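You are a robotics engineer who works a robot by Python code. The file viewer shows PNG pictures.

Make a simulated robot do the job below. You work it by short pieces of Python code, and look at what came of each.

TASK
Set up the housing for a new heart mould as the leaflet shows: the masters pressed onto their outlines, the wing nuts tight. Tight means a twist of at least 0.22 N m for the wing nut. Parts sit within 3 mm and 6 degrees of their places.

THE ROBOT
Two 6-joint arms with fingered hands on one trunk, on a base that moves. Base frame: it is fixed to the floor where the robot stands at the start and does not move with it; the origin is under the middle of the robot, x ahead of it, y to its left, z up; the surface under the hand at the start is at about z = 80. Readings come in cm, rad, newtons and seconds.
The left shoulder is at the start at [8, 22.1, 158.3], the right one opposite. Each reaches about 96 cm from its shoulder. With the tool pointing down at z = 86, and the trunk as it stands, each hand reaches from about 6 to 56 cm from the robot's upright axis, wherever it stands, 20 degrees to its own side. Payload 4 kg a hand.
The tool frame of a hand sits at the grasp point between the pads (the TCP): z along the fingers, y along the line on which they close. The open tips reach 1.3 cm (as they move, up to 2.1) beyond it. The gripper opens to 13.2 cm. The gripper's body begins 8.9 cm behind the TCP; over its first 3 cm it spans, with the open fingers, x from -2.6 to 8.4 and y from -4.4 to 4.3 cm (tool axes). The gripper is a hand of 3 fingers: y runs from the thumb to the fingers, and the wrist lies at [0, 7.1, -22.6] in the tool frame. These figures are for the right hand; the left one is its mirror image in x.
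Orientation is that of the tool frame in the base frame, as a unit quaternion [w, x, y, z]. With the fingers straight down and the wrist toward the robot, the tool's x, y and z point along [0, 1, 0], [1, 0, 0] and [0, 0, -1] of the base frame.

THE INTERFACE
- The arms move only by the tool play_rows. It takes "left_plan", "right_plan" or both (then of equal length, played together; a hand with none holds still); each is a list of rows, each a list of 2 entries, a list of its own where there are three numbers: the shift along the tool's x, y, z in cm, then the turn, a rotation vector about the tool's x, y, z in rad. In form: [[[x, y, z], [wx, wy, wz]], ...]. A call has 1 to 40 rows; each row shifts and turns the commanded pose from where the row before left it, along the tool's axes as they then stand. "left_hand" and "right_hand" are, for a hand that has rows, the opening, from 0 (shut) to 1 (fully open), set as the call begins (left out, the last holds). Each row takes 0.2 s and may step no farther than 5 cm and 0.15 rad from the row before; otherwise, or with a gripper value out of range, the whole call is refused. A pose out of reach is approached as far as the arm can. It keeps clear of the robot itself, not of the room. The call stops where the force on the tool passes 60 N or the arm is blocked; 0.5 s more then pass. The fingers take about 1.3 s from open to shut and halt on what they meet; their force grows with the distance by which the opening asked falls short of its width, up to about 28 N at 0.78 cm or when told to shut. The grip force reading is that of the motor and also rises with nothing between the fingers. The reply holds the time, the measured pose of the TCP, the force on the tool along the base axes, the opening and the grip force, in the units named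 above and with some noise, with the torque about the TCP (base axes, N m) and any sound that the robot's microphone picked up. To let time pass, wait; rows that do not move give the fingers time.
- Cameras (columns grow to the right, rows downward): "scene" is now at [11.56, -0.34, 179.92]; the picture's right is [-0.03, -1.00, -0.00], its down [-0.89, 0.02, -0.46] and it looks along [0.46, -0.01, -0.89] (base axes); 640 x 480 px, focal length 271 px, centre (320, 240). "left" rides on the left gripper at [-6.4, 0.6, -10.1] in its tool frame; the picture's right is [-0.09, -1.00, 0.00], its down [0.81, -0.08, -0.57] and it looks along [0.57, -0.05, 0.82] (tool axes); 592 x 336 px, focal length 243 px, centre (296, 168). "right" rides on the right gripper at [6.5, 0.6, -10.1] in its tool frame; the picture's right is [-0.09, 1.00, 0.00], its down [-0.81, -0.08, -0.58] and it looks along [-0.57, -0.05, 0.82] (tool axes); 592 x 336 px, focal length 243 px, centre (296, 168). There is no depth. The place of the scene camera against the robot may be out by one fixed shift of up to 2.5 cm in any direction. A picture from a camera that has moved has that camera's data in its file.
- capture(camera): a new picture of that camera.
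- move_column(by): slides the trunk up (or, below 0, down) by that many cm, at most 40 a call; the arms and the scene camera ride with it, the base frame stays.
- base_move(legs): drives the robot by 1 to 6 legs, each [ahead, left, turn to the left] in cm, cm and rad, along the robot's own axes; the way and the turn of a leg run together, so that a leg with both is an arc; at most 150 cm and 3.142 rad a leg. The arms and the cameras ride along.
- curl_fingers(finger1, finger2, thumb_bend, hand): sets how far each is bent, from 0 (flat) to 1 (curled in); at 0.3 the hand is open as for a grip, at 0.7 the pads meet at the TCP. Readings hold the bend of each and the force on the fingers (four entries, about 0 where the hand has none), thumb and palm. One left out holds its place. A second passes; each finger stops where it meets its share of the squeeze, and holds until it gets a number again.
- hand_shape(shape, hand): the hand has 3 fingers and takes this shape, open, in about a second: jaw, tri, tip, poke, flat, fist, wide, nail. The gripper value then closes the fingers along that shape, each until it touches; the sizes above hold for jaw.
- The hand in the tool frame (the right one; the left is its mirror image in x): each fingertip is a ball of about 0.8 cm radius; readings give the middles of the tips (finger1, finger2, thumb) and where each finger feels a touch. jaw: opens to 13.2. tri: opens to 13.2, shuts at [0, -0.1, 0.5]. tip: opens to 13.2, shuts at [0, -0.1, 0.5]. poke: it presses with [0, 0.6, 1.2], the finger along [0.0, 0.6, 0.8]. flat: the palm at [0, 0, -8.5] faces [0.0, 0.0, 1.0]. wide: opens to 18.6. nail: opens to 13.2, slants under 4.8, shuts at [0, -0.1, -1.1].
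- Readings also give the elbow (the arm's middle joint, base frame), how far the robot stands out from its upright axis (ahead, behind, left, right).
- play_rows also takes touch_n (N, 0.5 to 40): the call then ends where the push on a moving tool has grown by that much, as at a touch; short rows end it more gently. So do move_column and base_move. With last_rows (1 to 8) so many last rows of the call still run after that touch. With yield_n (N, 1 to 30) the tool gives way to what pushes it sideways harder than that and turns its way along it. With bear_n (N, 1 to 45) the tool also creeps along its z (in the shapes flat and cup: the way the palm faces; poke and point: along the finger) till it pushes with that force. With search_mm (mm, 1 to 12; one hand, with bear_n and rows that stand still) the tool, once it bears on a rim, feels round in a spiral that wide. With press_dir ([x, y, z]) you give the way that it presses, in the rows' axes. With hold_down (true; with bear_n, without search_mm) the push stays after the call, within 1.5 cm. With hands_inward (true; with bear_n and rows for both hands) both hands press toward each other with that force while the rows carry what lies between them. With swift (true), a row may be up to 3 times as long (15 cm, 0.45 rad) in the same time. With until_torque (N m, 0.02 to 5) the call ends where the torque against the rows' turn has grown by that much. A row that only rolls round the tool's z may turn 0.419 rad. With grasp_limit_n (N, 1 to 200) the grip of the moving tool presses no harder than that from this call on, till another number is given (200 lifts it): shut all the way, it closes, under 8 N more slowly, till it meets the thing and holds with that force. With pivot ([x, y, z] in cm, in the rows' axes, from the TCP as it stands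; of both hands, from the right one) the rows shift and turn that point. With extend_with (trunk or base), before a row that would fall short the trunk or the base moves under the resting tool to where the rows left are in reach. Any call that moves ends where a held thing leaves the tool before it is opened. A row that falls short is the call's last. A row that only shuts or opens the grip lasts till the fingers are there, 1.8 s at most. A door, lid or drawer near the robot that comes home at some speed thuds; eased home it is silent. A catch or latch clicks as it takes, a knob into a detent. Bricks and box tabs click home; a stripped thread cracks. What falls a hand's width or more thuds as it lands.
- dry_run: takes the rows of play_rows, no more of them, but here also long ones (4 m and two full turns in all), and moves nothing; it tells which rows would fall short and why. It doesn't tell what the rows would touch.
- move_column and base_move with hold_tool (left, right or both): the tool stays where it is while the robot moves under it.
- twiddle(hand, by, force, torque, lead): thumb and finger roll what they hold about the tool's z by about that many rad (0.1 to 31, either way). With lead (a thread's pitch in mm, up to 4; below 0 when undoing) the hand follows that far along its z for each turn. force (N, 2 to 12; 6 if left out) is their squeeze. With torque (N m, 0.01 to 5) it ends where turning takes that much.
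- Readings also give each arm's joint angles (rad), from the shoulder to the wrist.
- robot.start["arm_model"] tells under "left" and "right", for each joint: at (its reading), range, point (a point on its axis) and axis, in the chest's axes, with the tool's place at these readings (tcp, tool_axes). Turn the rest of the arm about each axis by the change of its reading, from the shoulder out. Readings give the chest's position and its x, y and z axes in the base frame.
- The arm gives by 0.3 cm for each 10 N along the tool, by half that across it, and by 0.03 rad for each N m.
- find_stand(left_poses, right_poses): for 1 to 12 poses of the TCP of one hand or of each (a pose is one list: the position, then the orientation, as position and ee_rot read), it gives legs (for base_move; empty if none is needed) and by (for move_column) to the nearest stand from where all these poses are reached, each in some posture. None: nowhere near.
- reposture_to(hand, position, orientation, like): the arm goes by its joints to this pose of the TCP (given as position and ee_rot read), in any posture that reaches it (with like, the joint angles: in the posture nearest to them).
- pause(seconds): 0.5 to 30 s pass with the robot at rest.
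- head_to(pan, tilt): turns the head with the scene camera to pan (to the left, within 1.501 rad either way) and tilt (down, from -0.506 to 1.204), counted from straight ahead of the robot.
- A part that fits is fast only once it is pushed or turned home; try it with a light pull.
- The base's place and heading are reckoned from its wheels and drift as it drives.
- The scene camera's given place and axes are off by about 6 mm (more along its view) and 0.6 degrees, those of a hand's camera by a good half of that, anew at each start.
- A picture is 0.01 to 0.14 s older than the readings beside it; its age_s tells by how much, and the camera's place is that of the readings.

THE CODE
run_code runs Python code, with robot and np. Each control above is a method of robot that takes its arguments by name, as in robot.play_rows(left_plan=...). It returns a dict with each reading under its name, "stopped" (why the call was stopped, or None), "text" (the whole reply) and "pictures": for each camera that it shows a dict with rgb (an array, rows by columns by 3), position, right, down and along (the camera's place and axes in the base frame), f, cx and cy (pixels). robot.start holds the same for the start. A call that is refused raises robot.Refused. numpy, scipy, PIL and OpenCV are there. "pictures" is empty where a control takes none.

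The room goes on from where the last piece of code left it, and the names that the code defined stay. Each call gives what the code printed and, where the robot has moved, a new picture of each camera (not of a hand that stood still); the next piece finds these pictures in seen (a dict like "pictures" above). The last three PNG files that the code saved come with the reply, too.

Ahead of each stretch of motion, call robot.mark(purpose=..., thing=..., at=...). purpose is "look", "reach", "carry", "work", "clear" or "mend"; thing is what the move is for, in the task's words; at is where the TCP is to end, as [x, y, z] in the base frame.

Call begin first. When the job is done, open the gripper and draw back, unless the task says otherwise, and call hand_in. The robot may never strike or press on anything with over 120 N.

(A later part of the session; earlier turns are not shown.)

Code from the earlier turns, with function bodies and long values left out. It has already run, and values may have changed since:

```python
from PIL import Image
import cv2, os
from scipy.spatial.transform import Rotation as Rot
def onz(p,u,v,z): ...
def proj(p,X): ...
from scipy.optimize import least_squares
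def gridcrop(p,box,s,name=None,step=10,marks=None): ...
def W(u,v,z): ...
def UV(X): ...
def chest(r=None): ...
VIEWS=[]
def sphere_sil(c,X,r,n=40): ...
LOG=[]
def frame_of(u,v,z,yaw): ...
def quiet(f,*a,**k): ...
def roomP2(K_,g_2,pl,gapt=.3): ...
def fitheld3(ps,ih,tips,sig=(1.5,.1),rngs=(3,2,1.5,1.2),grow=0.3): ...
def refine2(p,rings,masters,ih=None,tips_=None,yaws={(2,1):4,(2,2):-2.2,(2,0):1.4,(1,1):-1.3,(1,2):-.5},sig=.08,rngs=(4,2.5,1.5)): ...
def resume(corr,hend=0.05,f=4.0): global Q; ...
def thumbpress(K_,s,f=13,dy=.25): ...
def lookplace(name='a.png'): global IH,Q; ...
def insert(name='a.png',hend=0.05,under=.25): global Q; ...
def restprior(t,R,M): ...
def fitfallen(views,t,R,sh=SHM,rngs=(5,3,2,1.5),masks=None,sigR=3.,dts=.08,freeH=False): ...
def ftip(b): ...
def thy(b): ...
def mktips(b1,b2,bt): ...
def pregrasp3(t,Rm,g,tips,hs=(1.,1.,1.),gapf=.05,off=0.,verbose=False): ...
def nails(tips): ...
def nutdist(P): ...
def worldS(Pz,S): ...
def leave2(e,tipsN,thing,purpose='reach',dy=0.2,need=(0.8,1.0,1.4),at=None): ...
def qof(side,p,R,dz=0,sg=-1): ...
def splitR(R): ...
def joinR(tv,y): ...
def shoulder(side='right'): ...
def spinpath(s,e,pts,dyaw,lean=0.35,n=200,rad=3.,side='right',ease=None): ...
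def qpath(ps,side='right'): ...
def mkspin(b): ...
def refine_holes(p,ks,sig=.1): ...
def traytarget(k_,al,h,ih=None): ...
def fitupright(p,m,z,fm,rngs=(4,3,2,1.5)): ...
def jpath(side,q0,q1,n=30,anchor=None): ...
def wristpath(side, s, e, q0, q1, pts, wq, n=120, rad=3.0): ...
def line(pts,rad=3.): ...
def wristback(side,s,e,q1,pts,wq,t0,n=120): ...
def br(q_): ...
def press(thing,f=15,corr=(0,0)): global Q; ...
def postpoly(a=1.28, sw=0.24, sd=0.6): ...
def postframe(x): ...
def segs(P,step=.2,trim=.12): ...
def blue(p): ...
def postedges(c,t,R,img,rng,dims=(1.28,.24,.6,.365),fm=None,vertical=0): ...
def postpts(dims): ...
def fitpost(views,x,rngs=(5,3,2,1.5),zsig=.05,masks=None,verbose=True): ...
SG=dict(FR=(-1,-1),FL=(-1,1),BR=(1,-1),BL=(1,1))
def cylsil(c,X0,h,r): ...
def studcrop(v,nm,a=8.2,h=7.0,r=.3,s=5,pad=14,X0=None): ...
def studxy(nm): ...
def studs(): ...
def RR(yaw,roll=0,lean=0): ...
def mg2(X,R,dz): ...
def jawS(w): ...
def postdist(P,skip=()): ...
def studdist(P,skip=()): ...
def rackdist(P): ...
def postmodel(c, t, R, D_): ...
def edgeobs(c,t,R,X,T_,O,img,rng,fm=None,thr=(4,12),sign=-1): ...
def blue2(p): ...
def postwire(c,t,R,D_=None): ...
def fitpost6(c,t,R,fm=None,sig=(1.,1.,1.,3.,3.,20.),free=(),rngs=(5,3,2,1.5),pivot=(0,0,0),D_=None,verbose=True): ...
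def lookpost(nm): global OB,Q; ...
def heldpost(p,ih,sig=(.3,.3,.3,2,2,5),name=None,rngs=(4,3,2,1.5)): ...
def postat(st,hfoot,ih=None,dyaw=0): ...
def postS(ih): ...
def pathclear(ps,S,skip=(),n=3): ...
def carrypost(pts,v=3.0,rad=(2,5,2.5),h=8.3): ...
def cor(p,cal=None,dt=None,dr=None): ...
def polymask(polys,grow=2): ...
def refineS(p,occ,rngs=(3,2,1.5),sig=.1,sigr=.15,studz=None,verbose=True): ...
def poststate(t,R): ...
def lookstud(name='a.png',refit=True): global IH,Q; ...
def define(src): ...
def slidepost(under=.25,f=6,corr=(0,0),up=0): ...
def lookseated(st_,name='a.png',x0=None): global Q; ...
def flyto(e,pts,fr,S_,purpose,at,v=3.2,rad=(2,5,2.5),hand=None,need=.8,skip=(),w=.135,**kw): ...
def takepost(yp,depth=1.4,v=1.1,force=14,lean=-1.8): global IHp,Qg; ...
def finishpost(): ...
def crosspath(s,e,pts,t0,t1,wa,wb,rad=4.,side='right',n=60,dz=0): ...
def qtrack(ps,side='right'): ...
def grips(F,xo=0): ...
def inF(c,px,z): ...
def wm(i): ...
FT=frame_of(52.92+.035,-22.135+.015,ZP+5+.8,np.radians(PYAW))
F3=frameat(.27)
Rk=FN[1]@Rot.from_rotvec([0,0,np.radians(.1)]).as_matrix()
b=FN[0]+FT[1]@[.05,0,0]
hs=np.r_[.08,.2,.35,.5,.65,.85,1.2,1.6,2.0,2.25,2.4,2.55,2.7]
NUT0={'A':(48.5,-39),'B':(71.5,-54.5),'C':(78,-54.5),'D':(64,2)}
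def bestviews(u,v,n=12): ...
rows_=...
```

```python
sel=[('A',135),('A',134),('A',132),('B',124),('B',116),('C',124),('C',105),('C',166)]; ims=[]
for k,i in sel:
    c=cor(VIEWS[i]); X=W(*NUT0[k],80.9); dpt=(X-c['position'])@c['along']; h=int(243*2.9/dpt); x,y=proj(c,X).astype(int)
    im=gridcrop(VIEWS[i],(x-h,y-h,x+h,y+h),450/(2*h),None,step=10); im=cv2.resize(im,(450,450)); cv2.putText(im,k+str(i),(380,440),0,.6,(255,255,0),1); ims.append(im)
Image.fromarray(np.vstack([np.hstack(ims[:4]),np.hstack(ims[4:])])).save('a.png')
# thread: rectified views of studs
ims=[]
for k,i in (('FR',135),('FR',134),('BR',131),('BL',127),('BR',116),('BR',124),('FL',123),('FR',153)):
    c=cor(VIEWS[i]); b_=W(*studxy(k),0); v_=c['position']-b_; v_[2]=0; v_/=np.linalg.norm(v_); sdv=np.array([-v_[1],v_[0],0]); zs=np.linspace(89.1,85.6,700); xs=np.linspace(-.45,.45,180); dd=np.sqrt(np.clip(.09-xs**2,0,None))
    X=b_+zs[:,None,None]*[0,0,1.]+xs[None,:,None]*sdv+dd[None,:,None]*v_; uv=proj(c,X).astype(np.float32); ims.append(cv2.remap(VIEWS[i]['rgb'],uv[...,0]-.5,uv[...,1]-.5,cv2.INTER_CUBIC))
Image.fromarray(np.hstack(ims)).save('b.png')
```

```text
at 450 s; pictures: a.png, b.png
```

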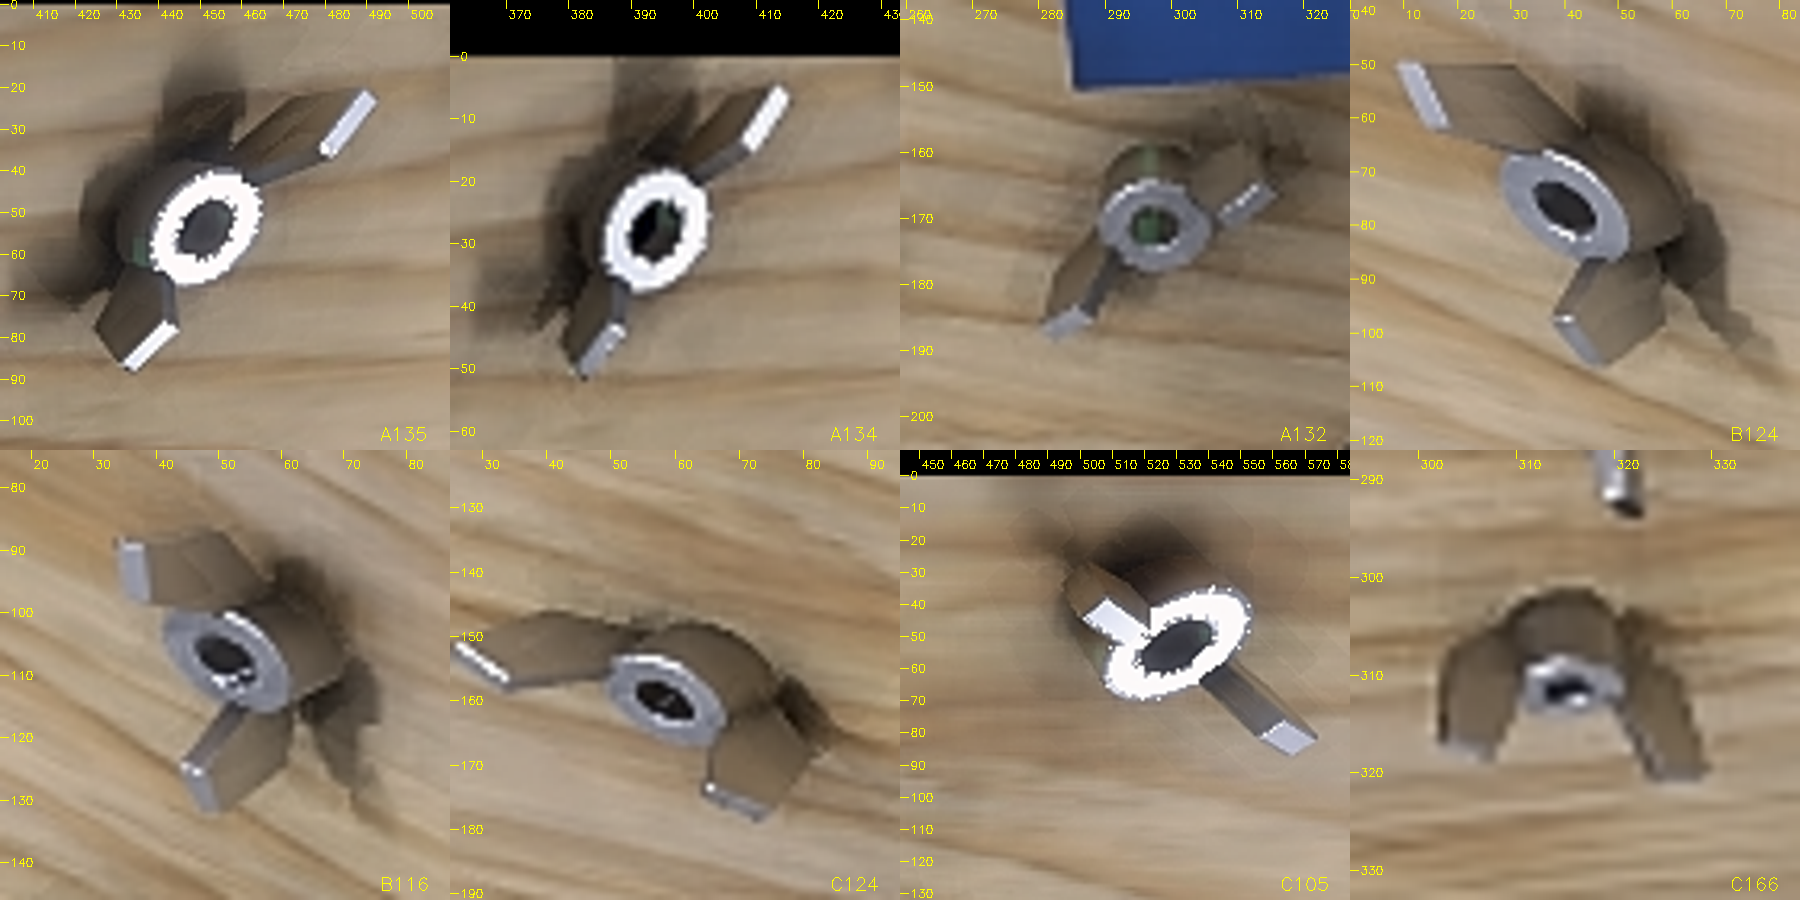

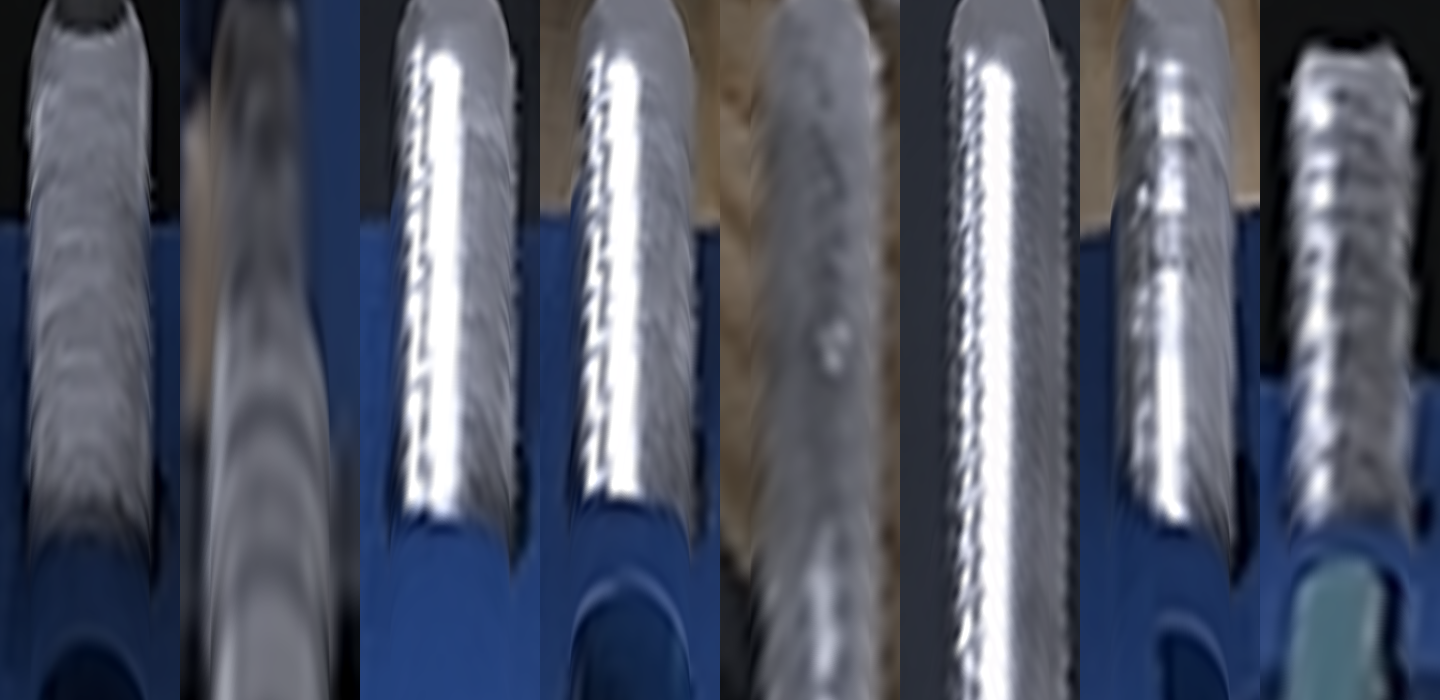

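```python
def cropmap(k,i,col,row):
    c=cor(VIEWS[i]); X=W(*NUT0[k],80.9); dpt=(X-c['position'])@c['along']; h=int(243*2.9/dpt); x,y=proj(c,X).astype(int); s_=450/(2*h)
    return c,lambda p: np.array([x-h+(p[0]-450*col)/s_,y-h+(p[1]-450*row)/s_])
PK={('A',135,0,0):dict(o1=(371,95),i1=(325,153),i2=(173,326),o2=(128,367),hub=(206,229)),
    ('A',134,1,0):dict(o1=(783,92),i1=(748,149),i2=(619,331),o2=(582,373),hub=(656,231)),
    ('A',132,2,0):dict(o1=(1265,186),i1=(1222,221),i2=(1087,317),o2=(1046,335),hub=(1154,225)),
    ('B',124,3,0):dict(o1=(1408,63),i1=(1440,128),i2=(1562,317),o2=(1600,366),hub=(1565,207)),
    ('B',116,0,1):dict(o1=(130,543),i1=(140,600),i2=(192,766),o2=(211,811),hub=(225,660)),
    ('C',124,1,1):dict(o1=(456,646),i1=(508,686),i2=(707,790),o2=(765,815),hub=(666,700)),
    ('C',105,2,1):dict(o1=(1095,606),i1=(1135,636),i2=(1272,728),o2=(1307,746),hub=(1177,645))}
def nutkey(x,g): 
    e=np.array([np.cos(x[2]),np.sin(x[2])]); f=lambda r,z: W(*(x[:2]+e*r),80+z)
    return dict(o1=f(g[0],g[2]),i1=f(g[1],g[2]),i2=f(-g[1],g[2]),o2=f(-g[0],g[2]),hub=f(0,g[3]))
def res(y):
    out=[]
    for (k,i,col,row),pk in PK.items():
        c,m=cropmap(k,i,col,row); j='ABC'.index(k); K=nutkey(y[4+3*j:7+3*j],y[:4])
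        for n_,p_ in pk.items(): out+=list(proj(c,K[n_])-m(p_))
    return np.array(out)
best=None
o=least_squares(res,[1.6,1.0,1.6,.8,48.5,-39,np.radians(-30),71.5,-54.5,np.radians(180),78,-54.5,np.radians(120)]); print(o.x[:4].round(2),[(o.x[4+3*j:6+3*j].round(2),np.degrees(o.x[6+3*j]).round(1)) for j in range(3)],np.sqrt((o.fun**2).mean()))
```

```text
[1.15 0.73 1.8  0.97] [(array([ 48.52, -38.75]), np.float64(-28.8)), (array([ 71.13, -54.52]), np.float64(211.5)), (array([ 78.49, -54.7 ]), np.float64(71.8))] 12.328424095329197
at 450 s; pictures: none, as the robot has not moved
```

```python
MP={key:cropmap(*key) for key in PK}
def res(y,only=None):
    out=[]
    for key,pk in PK.items():
        if only and key[:2] not in only: continue
        c,m=MP[key]; j='ABC'.index(key[0]); K=nutkey(y[4+3*j:7+3*j],y[:4])
        for n_,p_ in pk.items(): out+=list(proj(c,K[n_])-m(p_))
    return np.array(out)
y0=np.array([1.6,1.0,1.7,.9,48.5,-38.8,np.radians(-30),71.3,-54.5,0,78.3,-54.6,0])
for key in PK:
    c,m=MP[key]; P_={n_:UV(onz(c,*m(p_),81.7 if n_!='hub' else 80.9))[:2] for n_,p_ in PK[key].items()}; dv=P_['o1']-P_['o2']
    print(key[:2],{n_:v.round(2).tolist() for n_,v in P_.items()},'span %.2f heading %.1f'%(np.linalg.norm(dv),np.degrees(np.arctan2(dv[1],dv[0]))))
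```

```text
('A', 135) {'o1': [49.93, -39.75], 'i1': [49.37, -39.44], 'i2': [47.51, -38.2], 'o2': [47.02, -37.76], 'hub': [48.49, -38.76]} span 3.53 heading -34.4
('A', 134) {'o1': [49.91, -39.74], 'i1': [49.36, -39.43], 'i2': [47.48, -38.16], 'o2': [47.02, -37.76], 'hub': [48.47, -38.75]} span 3.51 heading -34.4
('A', 132) {'o1': [46.9, -37.76], 'i1': [47.53, -38.1], 'i2': [49.43, -39.29], 'o2': [49.85, -39.72], 'hub': [48.37, -38.71]} span 3.54 heading 146.4
('B', 124) {'o1': [69.58, -55.17], 'i1': [70.25, -55.03], 'i2': [72.33, -54.23], 'o2': [72.9, -53.92], 'hub': [71.25, -54.57]} span 3.55 heading -159.4
('B', 116) {'o1': [69.58, -55.18], 'i1': [70.28, -55.01], 'i2': [72.33, -54.24], 'o2': [72.9, -53.96], 'hub': [71.27, -54.6]} span 3.54 heading -159.9
('C', 124) {'o1': [77.57, -56.26], 'i1': [78.02, -55.81], 'i2': [78.99, -53.79], 'o2': [79.2, -53.16], 'hub': [78.41, -54.73]} span 3.50 heading -117.7
('C', 105) {'o1': [79.2, -53.21], 'i1': [78.88, -53.79], 'i2': [77.85, -55.87], 'o2': [77.64, -56.39], 'hub': [78.43, -54.8]} span 3.54 heading 63.9
at 450 s; pictures: none, as the robot has not moved
```

```python
for key in [('A',132,2,0),('C',105,2,1)]:
    pk=PK[key]; PK[key]=dict(o1=pk['o2'],i1=pk['i2'],i2=pk['i1'],o2=pk['o1'],hub=pk['hub'])
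o=least_squares(res,[1.75,1.1,1.7,.9,48.5,-38.75,np.radians(-34),71.25,-54.6,np.radians(-160),78.4,-54.75,np.radians(-117)]); print(o.x[:4].round(2),[(o.x[4+3*j:6+3*j].round(2),np.degrees(o.x[6+3*j]).round(1)) for j in range(3)],np.sqrt((o.fun**2).mean()))
NUTS={k:o.x[4+3*j:7+3*j].copy() for j,k in enumerate('ABC')}
define('''
ND=dict(R=1.76,r1=1.12,H=1.7,hh=.9,rt=.62,rb=.72,rh=.3,t=.12,z1=.85,z0=.2)
def wingpoly(D_): return np.array([(D_['rb']-.02,D_['z0']),(D_['R']-.1,D_['z1']),(D_['R'],D_['H']),(D_['r1'],D_['H']),(D_['rt']-.03,D_['hh'])])
def nutwire(c,t,R,D_=None):
    D_=D_ or ND; th=np.linspace(0,2*np.pi,33); C=np.c_[np.cos(th),np.sin(th),0*th]; P=[C*D_['rt']+[0,0,D_['hh']],C*D_['rh']+[0,0,D_['hh']],C*D_['rb']]; w=wingpoly(D_)
    for sx in (1,-1):
        for sy in (1,-1): P.append(np.c_[w[:,0]*sx,np.full(5,sy*D_['t']),w[:,1]])
    return [proj(c,t+p@R.T) for p in P]
''')
ND.update(R=o.x[0],r1=o.x[1],H=o.x[2],hh=o.x[3]); ims=[]
for k,i in sel:
    c=cor(VIEWS[i]); X=W(*NUT0[k],80.9); dpt=(X-c['position'])@c['along']; h=int(243*2.9/dpt); x,y=proj(c,X).astype(int)
    im=gridcrop(VIEWS[i],(x-h,y-h,x+h,y+h),450/(2*h),None,step=10,marks=nutwire(c,*frame_of(*NUTS[k][:2],80,NUTS[k][2]))); ims.append(cv2.resize(im,(450,450)))
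Image.fromarray(np.vstack([np.hstack(ims[:4]),np.hstack(ims[4:])])).save('a.png')
```

```text
[1.76 1.12 1.73 0.9 ] [(array([ 48.46, -38.76]), np.float64(-33.9)), (array([ 71.25, -54.57]), np.float64(-159.6)), (array([ 78.42, -54.78]), np.float64(-116.1))] 0.5368056322683716
at 450 s; pictures: a.png
```

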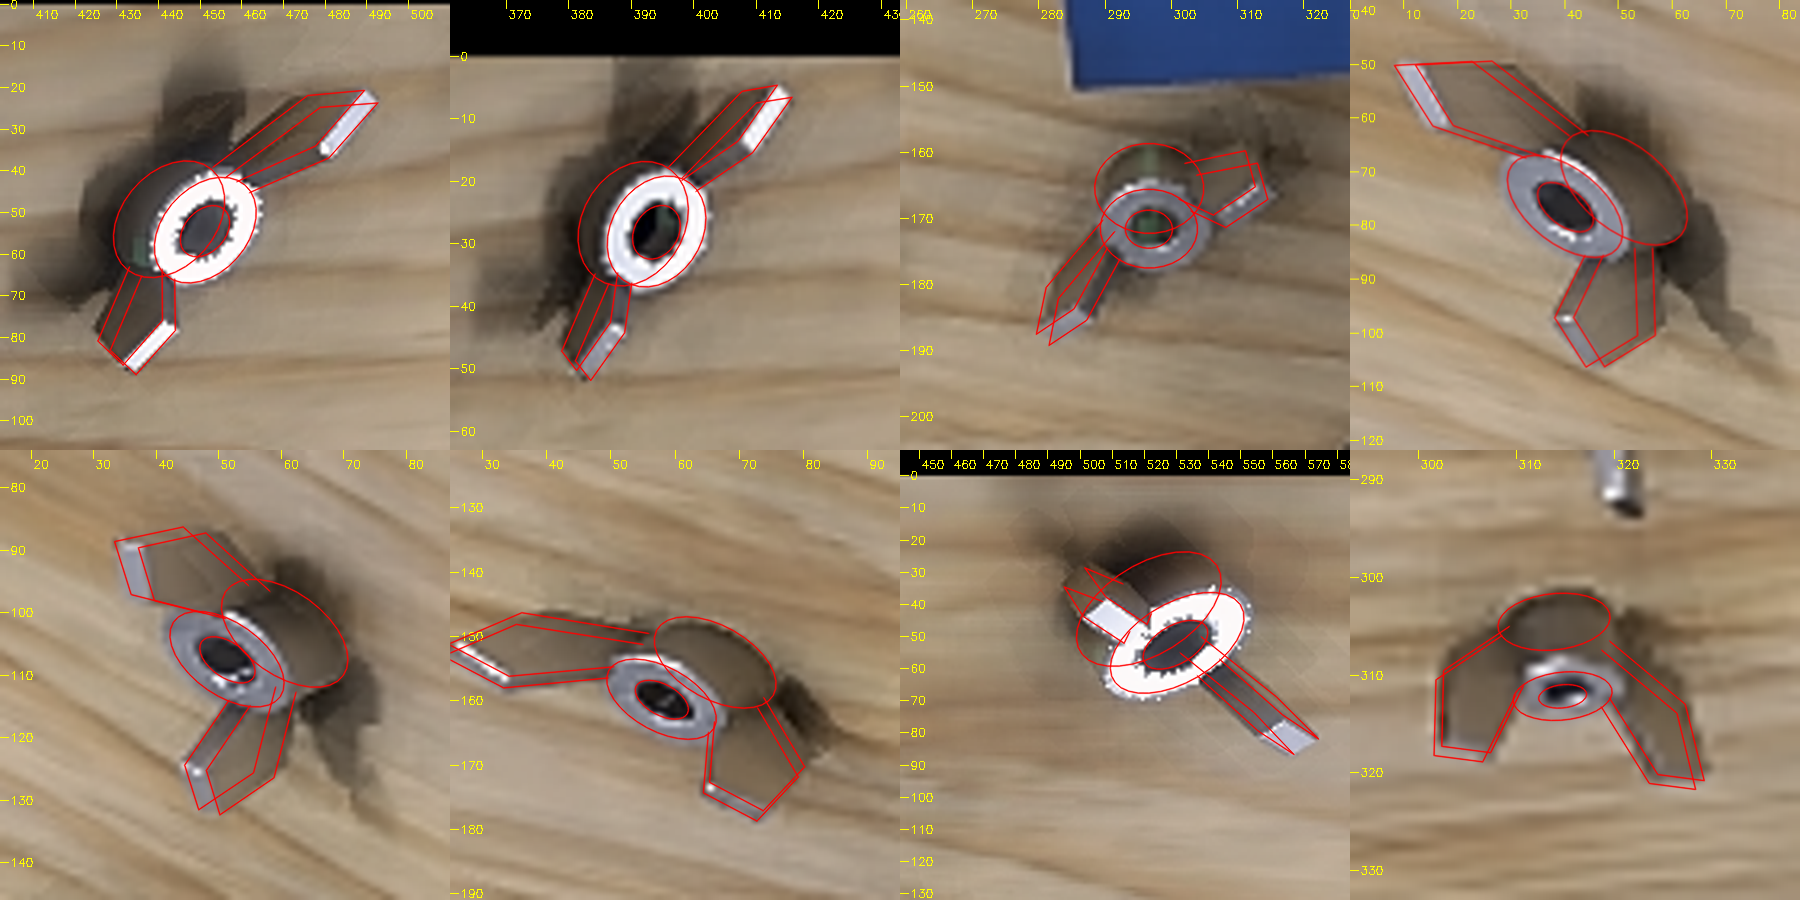

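```python
ND.update(rt=.7,rb=.73,z1=.78,t=.125)
define('''
def wingpoly(D_): return np.array([(D_['rb']-.02,D_['z0']),(D_['R']-.02,D_['z1']),(D_['R'],D_['H']),(D_['r1'],D_['H']),(D_['rt']-.03,D_['hh'])])
''')
def rng_(side,p,dz,sg):
    ys=np.arange(0,360,5); m=np.array([qof(side,p,RR(y,0,-2),dz=dz,sg=sg)[1] for y in ys]); ok=m>.06; out=[]
    if ok.all(): return 'all'
    for i in range(72):
        if ok[i] and not ok[i-1]:
            j=i
            while ok[(j+1)%72]: j+=1
            out.append((int(ys[i]),int(j*5)))
    return out
for dz in (1.5,-4,-8):
    print('trunk',dz)
    for side,items in (('right',[('A',NUTS['A'][:2],81.5),('B',NUTS['B'][:2],81.5),('C',NUTS['C'][:2],81.5)]+[(k,studxy(k),90.3) for k in SG]),('left',[('A',NUTS['A'][:2],81.5),('D',(64,2),81.5)]+[(k,studxy(k),90.3) for k in SG])):
        for k,xy,z in items: print('  ',side,k,'q5<0',rng_(side,W(*xy,z),dz,-1),'q5>0',rng_(side,W(*xy,z),dz,1))
ims=[]
for i in (127,170,171,167,173,110):
    c=cor(VIEWS[i]); X=W(64,2,80.9); dpt=(X-c['position'])@c['along']; h=int(243*2.9/dpt); x,y=proj(c,X).astype(int); ims.append(cv2.resize(gridcrop(VIEWS[i],(x-h,y-h,x+h,y+h),500/(2*h),None,step=5),(500,500)))
Image.fromarray(np.vstack([np.hstack(ims[:3]),np.hstack(ims[3:])])).save('a.png')
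Image.fromarray(np.hstack([gridcrop(VIEWS[176],(0,120,100,260),6,None,step=20),gridcrop(VIEWS[177],(0,80,100,220),6,None,step=20)])).save('b.png'); print(chest()[0])
```

```text
trunk 1.5
   right A q5<0 [(215, 565)] q5>0 [(75, 195), (225, 345)]
   right B q5<0 [(30, 165), (180, 315)] q5>0 [(35, 155), (190, 315)]
   right C q5<0 [(110, 165), (180, 240)] q5>0 [(110, 160), (190, 240)]
   right FR q5<0 [(105, 225), (240, 360)] q5>0 [(105, 210), (250, 360)]
   right FL q5<0 [(110, 235), (255, 385)] q5>0 [(110, 225), (270, 385)]
   right BR q5<0 [(80, 200), (220, 345)] q5>0 [(80, 190), (235, 345)]
   right BL q5<0 [(240, 580)] q5>0 [(85, 205), (250, 370)]
   left A q5<0 [(20, 130), (145, 250)] q5>0 [(20, 120), (150, 250)]
   left D q5<0 [(115, 185), (200, 270)] q5>0 [(115, 175), (205, 270)]
   left FR q5<0 [(10, 130), (150, 275)] q5>0 [(10, 120), (165, 275)]
   left FL q5<0 [(40, 160), (175, 295)] q5>0 [(40, 145), (190, 295)]
   left BR q5<0 [(160, 315), (355, 505)] q5>0 [(10, 130), (175, 295)]
   left BL q5<0 [(10, 160), (180, 335)] q5>0 [(30, 150), (195, 315)]
trunk -4
   right A q5<0 [(65, 205), (215, 355)] q5>0 [(70, 195), (225, 350)]
   right B q5<0 [(180, 525)] q5>0 [(30, 155), (195, 315)]
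   right C q5<0 [(55, 165), (185, 295)] q5>0 [(55, 155), (195, 295)]
   right FR q5<0 [(120, 220), (240, 340)] q5>0 [(120, 210), (255, 340)]
   right FL q5<0 [(135, 235), (255, 360)] q5>0 [(135, 220), (275, 360)]
   right BR q5<0 [(100, 200), (220, 325)] q5>0 [(100, 185), (235, 325)]
   right BL q5<0 [(100, 220), (240, 360)] q5>0 [(100, 200), (255, 360)]
   left A q5<0 [(145, 485)] q5>0 [(155, 275), (355, 475)]
   left D q5<0 [(55, 185), (200, 330)] q5>0 [(55, 170), (210, 330)]
   left FR q5<0 [(30, 130), (150, 255)] q5>0 [(30, 115), (165, 255)]
   left FL q5<0 [(55, 155), (175, 275)] q5>0 [(55, 145), (190, 275)]
   left BR q5<0 [(15, 145), (165, 290)] q5>0 [(15, 125), (180, 290)]
   left BL q5<0 [(50, 160), (180, 295)] q5>0 [(50, 145), (200, 295)]
trunk -8
   right A q5<0 [(85, 200), (220, 335)] q5>0 [(85, 190), (230, 335)]
   right B q5<0 [(35, 165), (185, 315)] q5>0 [(35, 150), (195, 315)]
   right C q5<0 [(185, 525)] q5>0 [(35, 150), (200, 315)]
   right FR q5<0 [(130, 220), (240, 330)] q5>0 [(130, 205), (255, 330)]
   right FL q5<0 [(145, 235), (260, 350)] q5>0 [(145, 220), (275, 350)]
   right BR q5<0 [(110, 200), (225, 315)] q5>0 [(110, 185), (240, 315)]
   right BL q5<0 [(115, 215), (240, 340)] q5>0 [(115, 200), (255, 340)]
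   left A q5<0 [(145, 285), (345, 485)] q5>0 [(160, 280), (350, 470)]
   left D q5<0 [(200, 540)] q5>0 [(50, 170), (215, 335)]
   left FR q5<0 [(40, 130), (150, 245)] q5>0 [(40, 115), (170, 245)]
   left FL q5<0 [(65, 155), (175, 265)] q5>0 [(65, 140), (190, 265)]
   left BR q5<0 [(35, 140), (165, 270)] q5>0 [(35, 125), (180, 270)]
   left BL q5<0 [(65, 160), (185, 280)] q5>0 [(65, 145), (200, 280)]
[ 23.12 -25.93 156.86]
at 450 s; pictures: a.png, b.png
```

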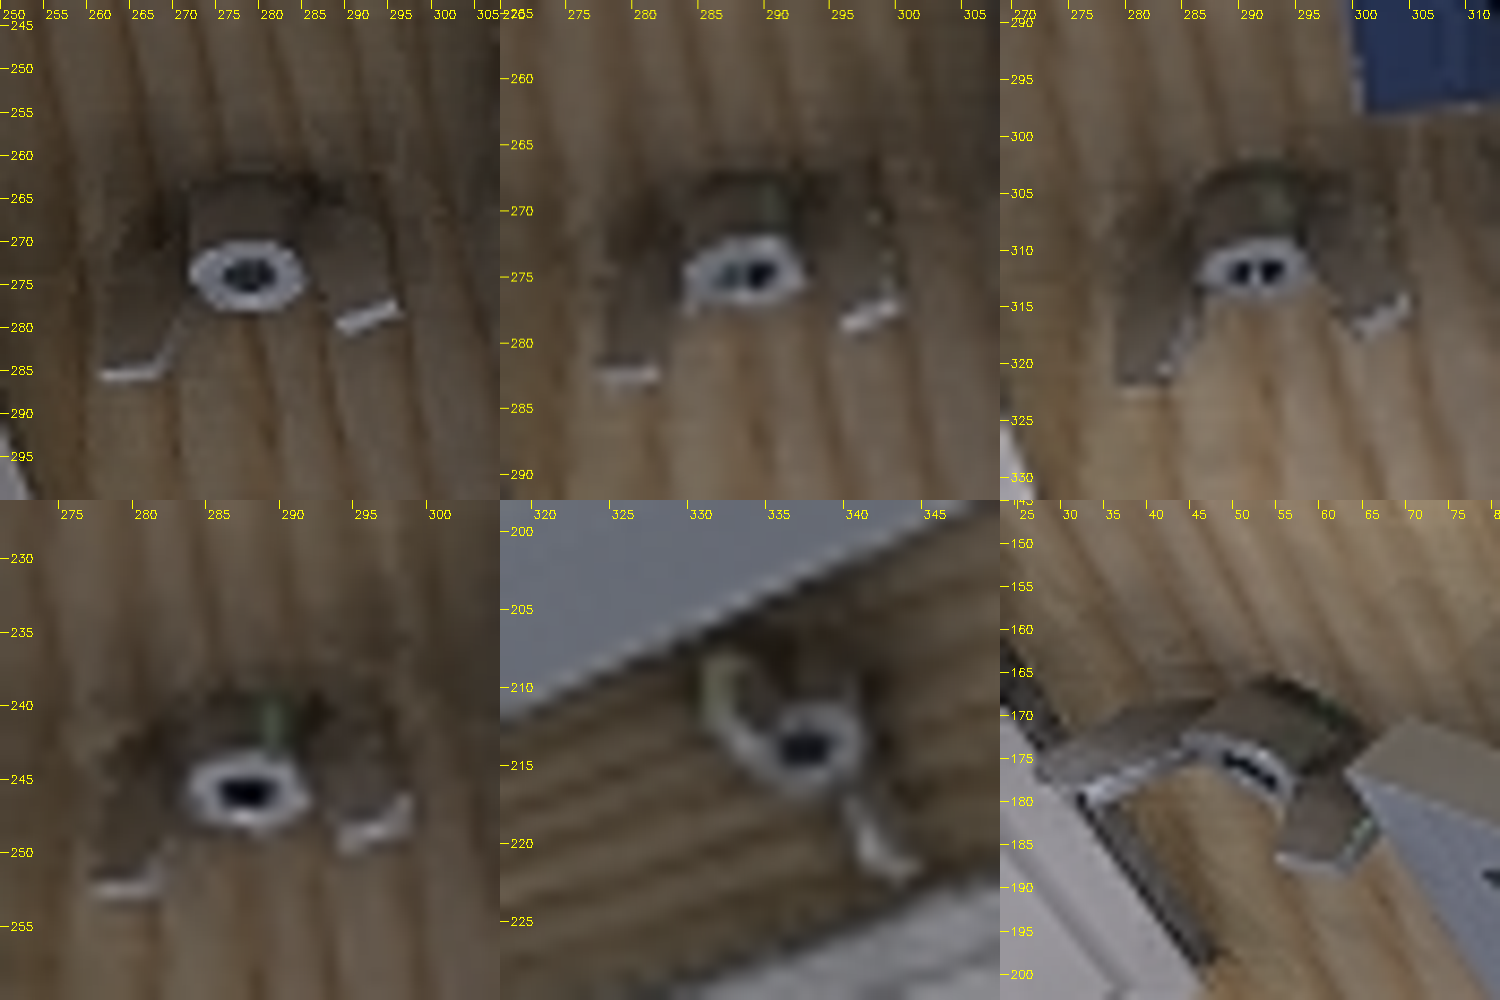

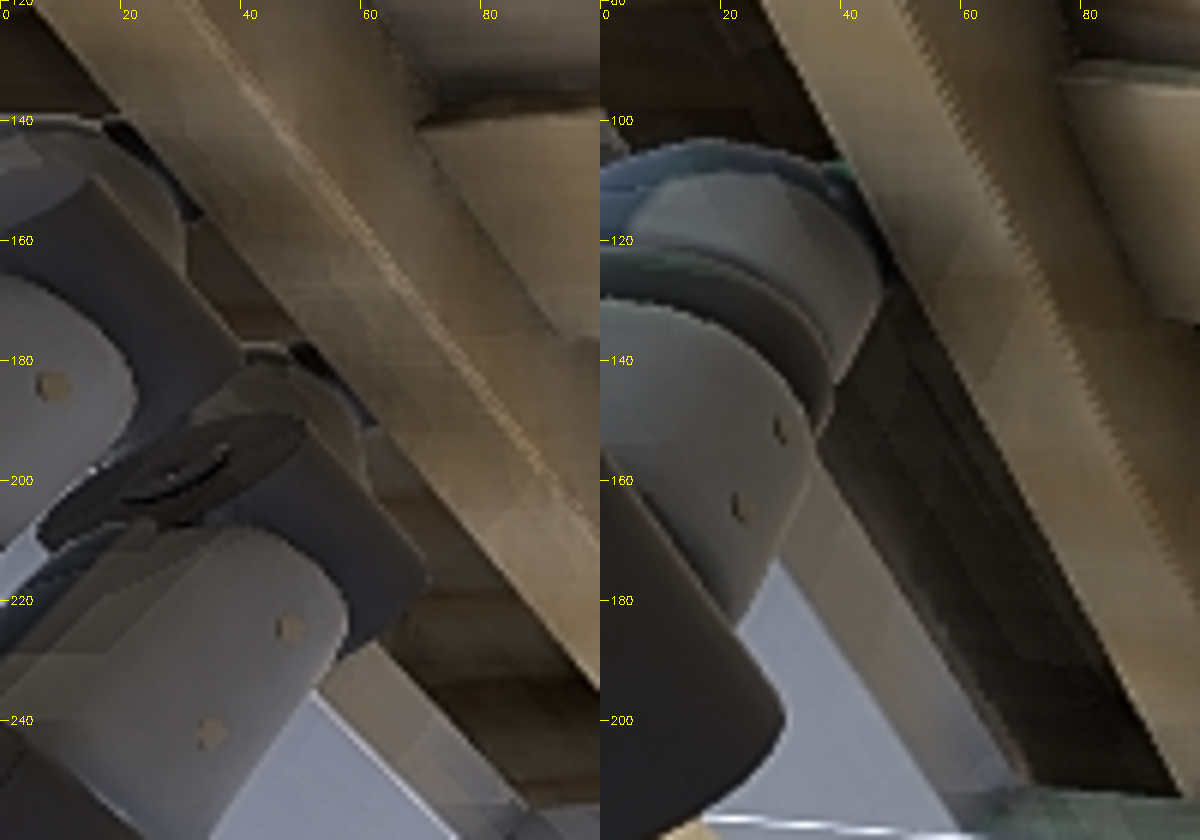

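```python
PK2={127:dict(o1=(100,374),i1=(163,372),i2=(336,324),o2=(398,308),hub=(248,275)),170:dict(o1=(597,375),i1=(657,373),i2=(842,323),o2=(898,304),hub=(745,273))}
def resD(y):
    out=[]
    for col,(i,pk) in enumerate(PK2.items()):
        c=cor(VIEWS[i]); X=W(64,2,80.9); dpt=(X-c['position'])@c['along']; h=int(243*2.9/dpt); x,y_=proj(c,X).astype(int); s_=500/(2*h); K=nutkey(y,[1.76,1.12,1.7,.9])
        for n_,p_ in pk.items(): out+=list(proj(c,K[n_])-[x-h+(p_[0]-500*col)/s_,y_-h+p_[1]/s_])
    return out
o=least_squares(resD,[64,2,.3]); NUTS['D']=o.x; print(o.x[:2].round(2),np.degrees(o.x[2]).round(1),np.sqrt((o.fun**2).mean()))
last=None
for j,l in enumerate(LOG):
    t_=l.get('right_fingertips')
    if t_ is None: continue
    t_=np.array(t_); key=(round(t_[0,0]*1.5),round(t_[1,0]*1.5),round(t_[0,1]),round(t_[1,1]),round(t_[0,2]))
    if key!=last and j<175: print(j,l.get('right_width'),t_.tolist(),l.get('right_touch'))
    last=key
print([k for k in LOG[-1]])
```

```text
[64.13  2.51] 14.6 0.3933151999568896
0 3.74 [[1.23, 2.68, 0.46], [-1.17, 2.66, 0.52], [0.03, -2.83, 0.41]] None
2 2.15 [[1.22, 1.76, 0.45], [-1.22, 1.81, 0.46], [0.01, -1.73, 0.3]] [[0.9, 1.26, 0.5], [-0.98, 1.19, 0.62], [-0.11, -1.3, 0.61]]
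3 0.32 [[1.25, 0.99, 0.53], [-1.2, 0.87, 0.44], [-0.01, -0.98, 0.43]] [[0.76, 0.82, 1.36], None, None]
4 0.0 [[1.2, 0.23, 0.32], [-1.19, 0.2, 0.41], [-0.04, -0.34, 0.24]] None
5 5.22 [[1.21, 3.37, 0.55], [-1.17, 3.47, 0.5], [0.04, -3.5, 0.43]] None
6 3.82 [[1.24, 2.66, 0.47], [-1.14, 2.75, 0.49], [-0.02, -2.81, 0.38]] None
7 3.2 [[1.21, 2.48, 0.54], [-1.24, 2.58, 0.59], [-0.03, -2.45, 0.38]] [None, None, [-0.27, -2.82, 1.49]]
8 2.07 [[1.2, 1.76, 0.47], [-1.26, 1.81, 0.57], [-0.02, -2.02, 0.39]] [[1.16, 1.1, 0.73], [-1.01, 1.2, 0.66], [-0.14, -1.43, 0.68]]
9 2.06 [[1.23, 1.82, 0.55], [-1.17, 1.78, 0.59], [0.07, -1.83, 0.42]] [[1.03, 1.2, 0.68], [-1.05, 1.19, 0.78], [-0.11, -1.3, 0.61]]
11 0.84 [[1.21, 1.28, 0.54], [-1.23, 1.0, 0.54], [-0.04, -1.28, 0.36]] None
12 0.0 [[1.2, 0.35, 0.42], [-1.08, 0.24, 0.41], [-0.03, -0.54, 0.26]] None
13 13.07 [[1.21, 6.57, 0.83], [-1.23, 6.83, 0.74], [-0.07, -7.19, 0.45]] None
14 3.49 [[1.24, 2.63, -1.07], [-1.19, 2.62, -1.14], [0.01, -2.61, -1.21]] None
15 3.36 [[1.26, 1.93, -0.71], [-1.18, 2.03, -0.65], [-0.04, -2.7, -0.56]] None
16 3.7 [[1.15, 1.5, -0.39], [-1.13, 1.53, -0.38], [-0.07, -3.57, 0.12]] None
17 3.76 [[1.19, 0.46, -0.05], [-1.16, 0.48, -0.11], [-0.01, -4.63, 0.37]] None
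22 2.58 [[1.22, -0.65, -0.72], [-1.22, -0.69, -0.76], [0.05, -4.41, 0.38]] [[0.69, -1.2, -0.03], [-0.7, -1.11, 0.09], [-0.08, -4.14, 0.7]]
27 3.37 [[1.24, -0.36, -0.38], [-1.27, -0.44, -0.39], [0.01, -5.03, 0.37]] None
28 3.29 [[1.22, -0.53, -0.45], [-1.27, -0.44, -0.39], [0.01, -5.03, 0.37]] None
31 3.55 [[1.18, -0.44, -0.42], [-1.19, -0.56, -0.51], [-0.01, -5.28, 0.34]] [None, [-0.78, -0.96, 0.27], None]
33 2.42 [[1.18, -0.44, -0.42], [-1.25, -0.32, -0.46], [0.02, -4.01, 0.48]] None
39 2.16 [[1.21, -0.49, -0.7], [-1.23, -0.34, -0.47], [0.02, -3.76, 0.44]] [[0.7, -0.95, 0.12], [-0.74, -0.83, 0.18], [0.22, -3.54, 0.56]]
40 2.16 [[1.2, -0.39, -0.45], [-1.2, -0.36, -0.41], [0.05, -3.65, 0.26]] [[0.73, -0.76, 0.3], [-0.66, -0.72, 0.35], [0.01, -3.13, 0.3]]
42 2.27 [[1.27, -0.64, -0.37], [-1.21, -0.4, -0.31], [-0.09, -4.24, 0.48]] None
44 2.55 [[1.23, -0.48, -0.43], [-1.24, -0.38, -0.36], [-0.09, -4.24, 0.48]] None
46 2.27 [[1.23, -0.34, -0.7], [-1.14, -0.44, -0.54], [0.0, -3.88, 0.43]] [[0.67, -0.92, 0.22], [-0.76, -0.97, 0.34], [0.03, -3.22, 0.28]]
51 3.36 [[1.29, -0.46, -0.4], [-1.18, -0.4, -0.4], [-0.08, -4.99, 0.42]] [[1.2, -0.27, 0.28], None, None]
54 3.0 [[1.25, -0.46, -0.54], [-1.18, -0.5, -0.39], [-0.03, -4.83, 0.51]] None
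55 2.93 [[1.21, -0.57, -0.57], [-1.18, -0.5, -0.39], [-0.01, -4.7, 0.36]] [None, None, [0.27, -4.76, 1.16]]
56 2.44 [[1.25, -0.5, -0.59], [-1.19, -0.52, -0.62], [-0.01, -4.32, 0.31]] [[0.69, -1.04, 0.09], [-0.75, -1.0, 0.11], [-0.02, -3.91, 0.64]]
62 2.55 [[1.2, -0.58, -0.64], [-1.19, -0.52, -0.62], [-0.01, -4.35, 0.39]] [None, [-0.7, -1.01, 0.19], [0.12, -4.02, 0.6]]
63 3.3 [[1.18, -0.43, -0.27], [-1.23, -0.26, -0.29], [-0.06, -5.02, 0.4]] [[1.2, -0.14, 0.46], [-1.13, -0.19, 0.41], None]
66 2.8 [[1.29, -0.56, -0.54], [-1.13, -0.43, -0.36], [0.0, -4.64, 0.37]] None
73 2.65 [[1.2, -0.29, -0.36], [-1.17, -0.16, -0.27], [0.06, -4.24, 0.42]] [[0.57, -0.75, 0.23], None, None]
74 2.5 [[1.18, -0.57, -0.55], [-1.17, -0.29, -0.19], [-0.01, -4.3, 0.44]] None
80 2.28 [[1.18, -0.42, -0.46], [-1.2, -0.41, -0.2], [0.08, -3.85, 0.52]] [[0.59, -0.79, 0.21], [-0.62, -0.85, -0.21], [0.1, -3.32, 0.56]]
83 1.83 [[1.13, -1.22, -1.2], [-1.08, -1.14, -1.12], [0.04, -3.93, 0.33]] None
84 1.95 [[1.24, -1.44, -1.7], [-1.2, -1.44, -1.61], [0.04, -3.93, 0.33]] None
89 2.97 [[1.25, -0.66, -0.83], [-1.19, -0.62, -0.68], [0.06, -4.77, 0.49]] None
90 3.12 [[1.24, -0.5, -0.55], [-1.2, -0.51, -0.49], [0.06, -4.77, 0.49]] None
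91 3.1 [[1.19, -0.51, -0.38], [-1.2, -0.51, -0.49], [-0.04, -4.89, 0.43]] [[1.2, -0.36, 0.28], None, None]
92 2.62 [[1.18, -0.56, -0.6], [-1.27, -0.65, -0.68], [-0.03, -4.43, 0.41]] [[0.77, -1.09, 0.05], [-0.72, -1.08, 0.12], [-0.09, -4.12, 0.72]]
93 2.54 [[1.16, -0.43, -0.62], [-1.13, -0.53, -0.63], [0.02, -4.27, 0.42]] [[0.67, -0.99, -0.03], [-0.74, -0.95, 0.09], [-0.08, -3.76, 0.3]]
94 2.5 [[1.15, -0.62, -0.53], [-1.13, -0.53, -0.63], [0.02, -4.27, 0.42]] [[0.64, -1.13, -0.03], [-0.65, -0.91, 0.05], [-0.08, -3.66, 0.25]]
98 3.03 [[1.14, -0.62, -0.74], [-1.19, -0.49, -0.66], [-0.02, -4.91, 0.42]] [[1.43, -0.36, -0.03], None, None]
99 3.11 [[1.23, -0.49, -0.63], [-1.21, -0.57, -0.52], [-0.1, -4.92, 0.54]] [None, None, [0.26, -5.13, 1.4]]
102 2.64 [[1.26, -0.72, -0.67], [-1.16, -0.67, -0.78], [-0.02, -4.55, 0.5]] [[0.69, -1.23, 0.02], [-0.82, -1.21, 0.03], [-0.01, -4.22, 0.62]]
104 2.49 [[1.18, -0.48, -0.59], [-1.19, -0.6, -0.52], [0.02, -4.18, 0.53]] [[0.79, -1.07, 0.08], [-0.77, -0.98, 0.12], [-0.11, -3.6, 0.33]]
107 2.54 [[1.22, -0.61, -0.63], [-1.25, -0.66, -0.49], [0.01, -4.47, 0.58]] [[0.85, -1.03, 0.1], [-0.78, -1.1, 0.06], [0.25, -4.09, 0.84]]
108 2.92 [[1.19, -0.54, -0.44], [-1.14, -0.51, -0.32], [-0.03, -4.72, 0.48]] [[1.07, -0.84, -0.01], [-1.08, -0.95, -0.1], [0.24, -4.7, 1.25]]
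109 2.98 [[1.23, -0.5, -0.4], [-1.14, -0.47, -0.38], [0.01, -4.7, 0.43]] None
111 3.37 [[1.19, -0.21, -0.36], [-1.18, -0.72, -0.65], [0.04, -4.9, 0.45]] None
120 2.92 [[1.18, -0.73, -0.83], [-1.21, -0.08, -0.16], [-0.06, -4.86, 0.46]] None
134 13.11 [[1.19, 7.09, 0.73], [-1.23, 6.41, 0.93], [0.01, -7.51, 0.45]] None
135 4.2 [[1.2, 2.89, 0.49], [-1.24, 2.89, 0.49], [0.04, -2.78, 0.29]] None
136 2.2 [[1.18, 1.91, 0.5], [-1.2, 1.85, 0.47], [-0.02, -1.79, 0.37]] [[1.23, 1.37, 0.48], [-1.07, 1.45, 0.57], [0.02, -1.19, 0.32]]
137 2.07 [[1.19, 1.85, 0.57], [-1.2, 1.85, 0.47], [0.09, -1.85, 0.32]] [[1.22, 1.35, 0.49], [-1.07, 1.39, 0.53], [0.07, -1.3, 0.47]]
138 1.97 [[1.22, 1.64, 0.43], [-1.19, 1.71, 0.43], [-0.05, -1.62, 0.31]] [[1.08, 1.11, 0.38], [-1.2, 1.13, 0.4], [-0.07, -1.35, 0.12]]
140 4.36 [[1.16, 2.98, 0.45], [-1.16, 3.01, 0.43], [0.03, -3.03, 0.41]] None
143 2.14 [[1.28, 2.02, 0.54], [-1.22, 1.97, 0.47], [0.0, -1.63, 0.45]] [[1.26, 1.48, 0.55], [-1.28, 1.55, 0.43], [-0.03, -1.08, 0.41]]
146 4.35 [[1.18, 2.99, 0.54], [-1.14, 3.01, 0.48], [0.01, -3.1, 0.37]] None
149 2.36 [[1.19, 1.84, 0.52], [-1.21, 1.85, 0.51], [-0.08, -1.82, 0.26]] [[1.19, 1.37, 0.54], [-1.21, 1.37, 0.53], [-0.03, -1.2, 0.28]]
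152 4.43 [[1.24, 3.03, 0.49], [-1.15, 3.02, 0.6], [-0.01, -3.05, 0.35]] None
156 2.36 [[1.15, 1.89, 0.52], [-1.12, 1.95, 0.46], [0.11, -1.98, 0.3]] [[1.23, 1.31, 0.54], [-1.19, 1.16, 0.53], [0.05, -1.31, 0.34]]
159 4.43 [[1.2, 2.93, 0.46], [-1.16, 3.02, 0.51], [-0.03, -3.09, 0.34]] None
161 0.87 [[1.24, 1.22, 0.52], [-1.17, 1.31, 0.48], [-0.03, -1.43, 0.37]] None
163 0.01 [[1.21, 0.78, 0.45], [-1.2, 0.86, 0.47], [0.08, -0.73, 0.4]] [[1.22, 0.31, 0.44], [-1.18, 0.35, 0.4], [0.02, -0.14, 0.41]]
173 0.07 [[1.27, 0.84, 0.51], [-1.29, 0.84, 0.48], [-0.04, -0.7, 0.36]] [[1.18, 0.28, 0.46], [-1.25, 0.32, 0.38], [-0.01, -0.1, 0.39]]
['stopped', 'text', 't', 'left_position', 'left_ee_rot', 'left_contact_force', 'left_wrist_torque', 'left_width', 'left_finger_force', 'left_shape', 'left_bend', 'left_finger forces', 'left_fingertips', 'left_touch', 'left_joint angles', 'left_elbow', 'right_position', 'right_ee_rot', 'right_contact_force', 'right_wrist_torque', 'right_width', 'right_finger_force', 'right_shape', 'right_bend', 'right_finger forces', 'right_fingertips', 'right_touch', 'right_joint angles', 'right_elbow', "left joints allow a turn about the tool's z of", "right joints allow a turn about the tool's z of", 'trunk travel left (down, up)', 'robot x, y, heading', 'stands out', 'chest position', 'chest axes', 'head pan, tilt', 'stopped in row 13 (right hand)']
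at 450 s; pictures: none, as the robot has not moved
```

```python
pR,pL=VIEWS[174],VIEWS[175]; print(pR['tag'],pR['cam'],pL['cam'])
for iR,iL,tl_ in ((174,175,[[-1.09, 2.4, 0.54], [1.15, 2.48, 0.56]]),(184,185,[[-1.28, 1.97, 0.48], [1.21, 2.05, 0.44]])):
    pR,pL=VIEWS[iR],VIEWS[iL]; cR,cL=cor(pR),cor(pL)
    mk=[sphere_sil(cR,cL['t']+cL['R']@np.array(x),.8,24) for x in tl_]
    if iR==174: im1=gridcrop(pR,(0,125,90,215),9,None,step=10,marks=mk)
    else: im2=gridcrop(pR,(0,125,90,215),9,None,step=10,marks=mk)
Image.fromarray(np.hstack([im1,im2])).save('a.png')
pR,pL=VIEWS[174],VIEWS[175]; cR,cL=cor(pR),cor(pL)
Image.fromarray(gridcrop(pL,(0,85,90,175),9,None,step=10,marks=[sphere_sil(cL,cR['t']+cR['R']@np.array([-0.01, -2.62, 0.38]),.8,24)])).save('b.png')
for j in range(12,24): print(j,LOG[j]['right_shape'],LOG[j]['right_bend'],LOG[j]['right_width'],UV(np.array(LOG[j]['right_position'])).round(2),LOG[j]['right_fingertips'],LOG[j]['right_contact_force'])
print([ (i,p['tag']) for i,p in enumerate(VIEWS[:30])])
```

```text
F174 right left
12 tip [0.72, 0.72, 0.72] 0.0 [ 79.16 -43.89  87.95] [[1.2, 0.35, 0.42], [-1.08, 0.24, 0.41], [-0.03, -0.54, 0.26]] [-1.2, -0.3, 0.3]
13 nail [0.34, 0.33, 0.3] 13.07 [ 79.18 -43.9   87.95] [[1.21, 6.57, 0.83], [-1.23, 6.83, 0.74], [-0.07, -7.19, 0.45]] [-0.5, 0.6, -1.3]
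14 nail [0.64, 0.64, 0.48] 3.49 [ 79.18 -43.9   87.95] [[1.24, 2.63, -1.07], [-1.19, 2.62, -1.14], [0.01, -2.61, -1.21]] [-0.9, 0.0, 0.7]
15 fingers [0.67, 0.67, 0.48] 3.36 [ 79.18 -43.9   87.95] [[1.26, 1.93, -0.71], [-1.18, 2.03, -0.65], [-0.04, -2.7, -0.56]] [-0.6, 0.0, -0.1]
16 fingers [0.7, 0.7, 0.48] 3.7 [ 79.18 -43.9   87.95] [[1.15, 1.5, -0.39], [-1.13, 1.53, -0.38], [-0.07, -3.57, 0.12]] [0.2, 0.0, 1.4]
17 fingers [0.73, 0.73, 0.47] 3.76 [ 79.18 -43.9   87.95] [[1.19, 0.46, -0.05], [-1.16, 0.48, -0.11], [-0.01, -4.63, 0.37]] [-0.7, 0.0, 0.6]
18 fingers [0.76, 0.76, 0.51] 2.53 [ 79.18 -43.9   87.95] [[1.19, -0.28, -0.19], [-1.17, -0.25, -0.19], [0.01, -4.09, 0.49]] [-0.5, -0.2, -0.3]
19 fingers [0.77, 0.77, 0.44] 3.5 [ 79.18 -43.9   87.95] [[1.16, -0.43, -0.42], [-1.23, -0.34, -0.43], [0.06, -5.23, 0.4]] [0.6, 0.3, 0.0]
20 fingers [0.77, 0.77, 0.44] 3.48 [ 77.56 -42.17  84.16] [[1.16, -0.43, -0.42], [-1.23, -0.34, -0.43], [0.06, -5.23, 0.4]] [-0.6, 0.2, 0.3]
21 fingers [0.77, 0.77, 0.44] 3.51 [ 77.28 -42.48  82.08] [[1.16, -0.43, -0.42], [-1.23, -0.34, -0.43], [0.06, -5.23, 0.4]] [0.4, 0.3, 0.7]
22 fingers [0.79, 0.79, 0.48] 2.58 [ 77.4  -42.49  82.17] [[1.22, -0.65, -0.72], [-1.22, -0.69, -0.76], [0.05, -4.41, 0.38]] [0.1, -0.3, 4.0]
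23 fingers [0.79, 0.79, 0.48] 2.58 [ 77.22 -42.27  82.6 ] [[1.18, -0.7, -0.8], [-1.22, -0.69, -0.76], [0.05, -4.41, 0.38]] [-0.5, 0.1, -0.1]
[(0, 'R1'), (1, 'L1'), (2, 'R2'), (3, 'L2'), (4, 'S1'), (5, 'R3'), (6, 'L3'), (7, 'S2'), (8, 'R4'), (9, 'R5'), (10, 'L4'), (11, 'R6'), (12, ''), (13, 'R7'), (14, 'R8'), (15, 'R9'), (16, ''), (17, ''), (18, 'R10'), (19, 'R11'), (20, 'R12'), (21, 'R13'), (22, 'R14'), (23, 'R15'), (24, 'R16'), (25, 'R17'), (26, 'R18'), (27, 'R18'), (28, 'R18'), (29, 'R19')]
at 450 s; pictures: a.png, b.png
```

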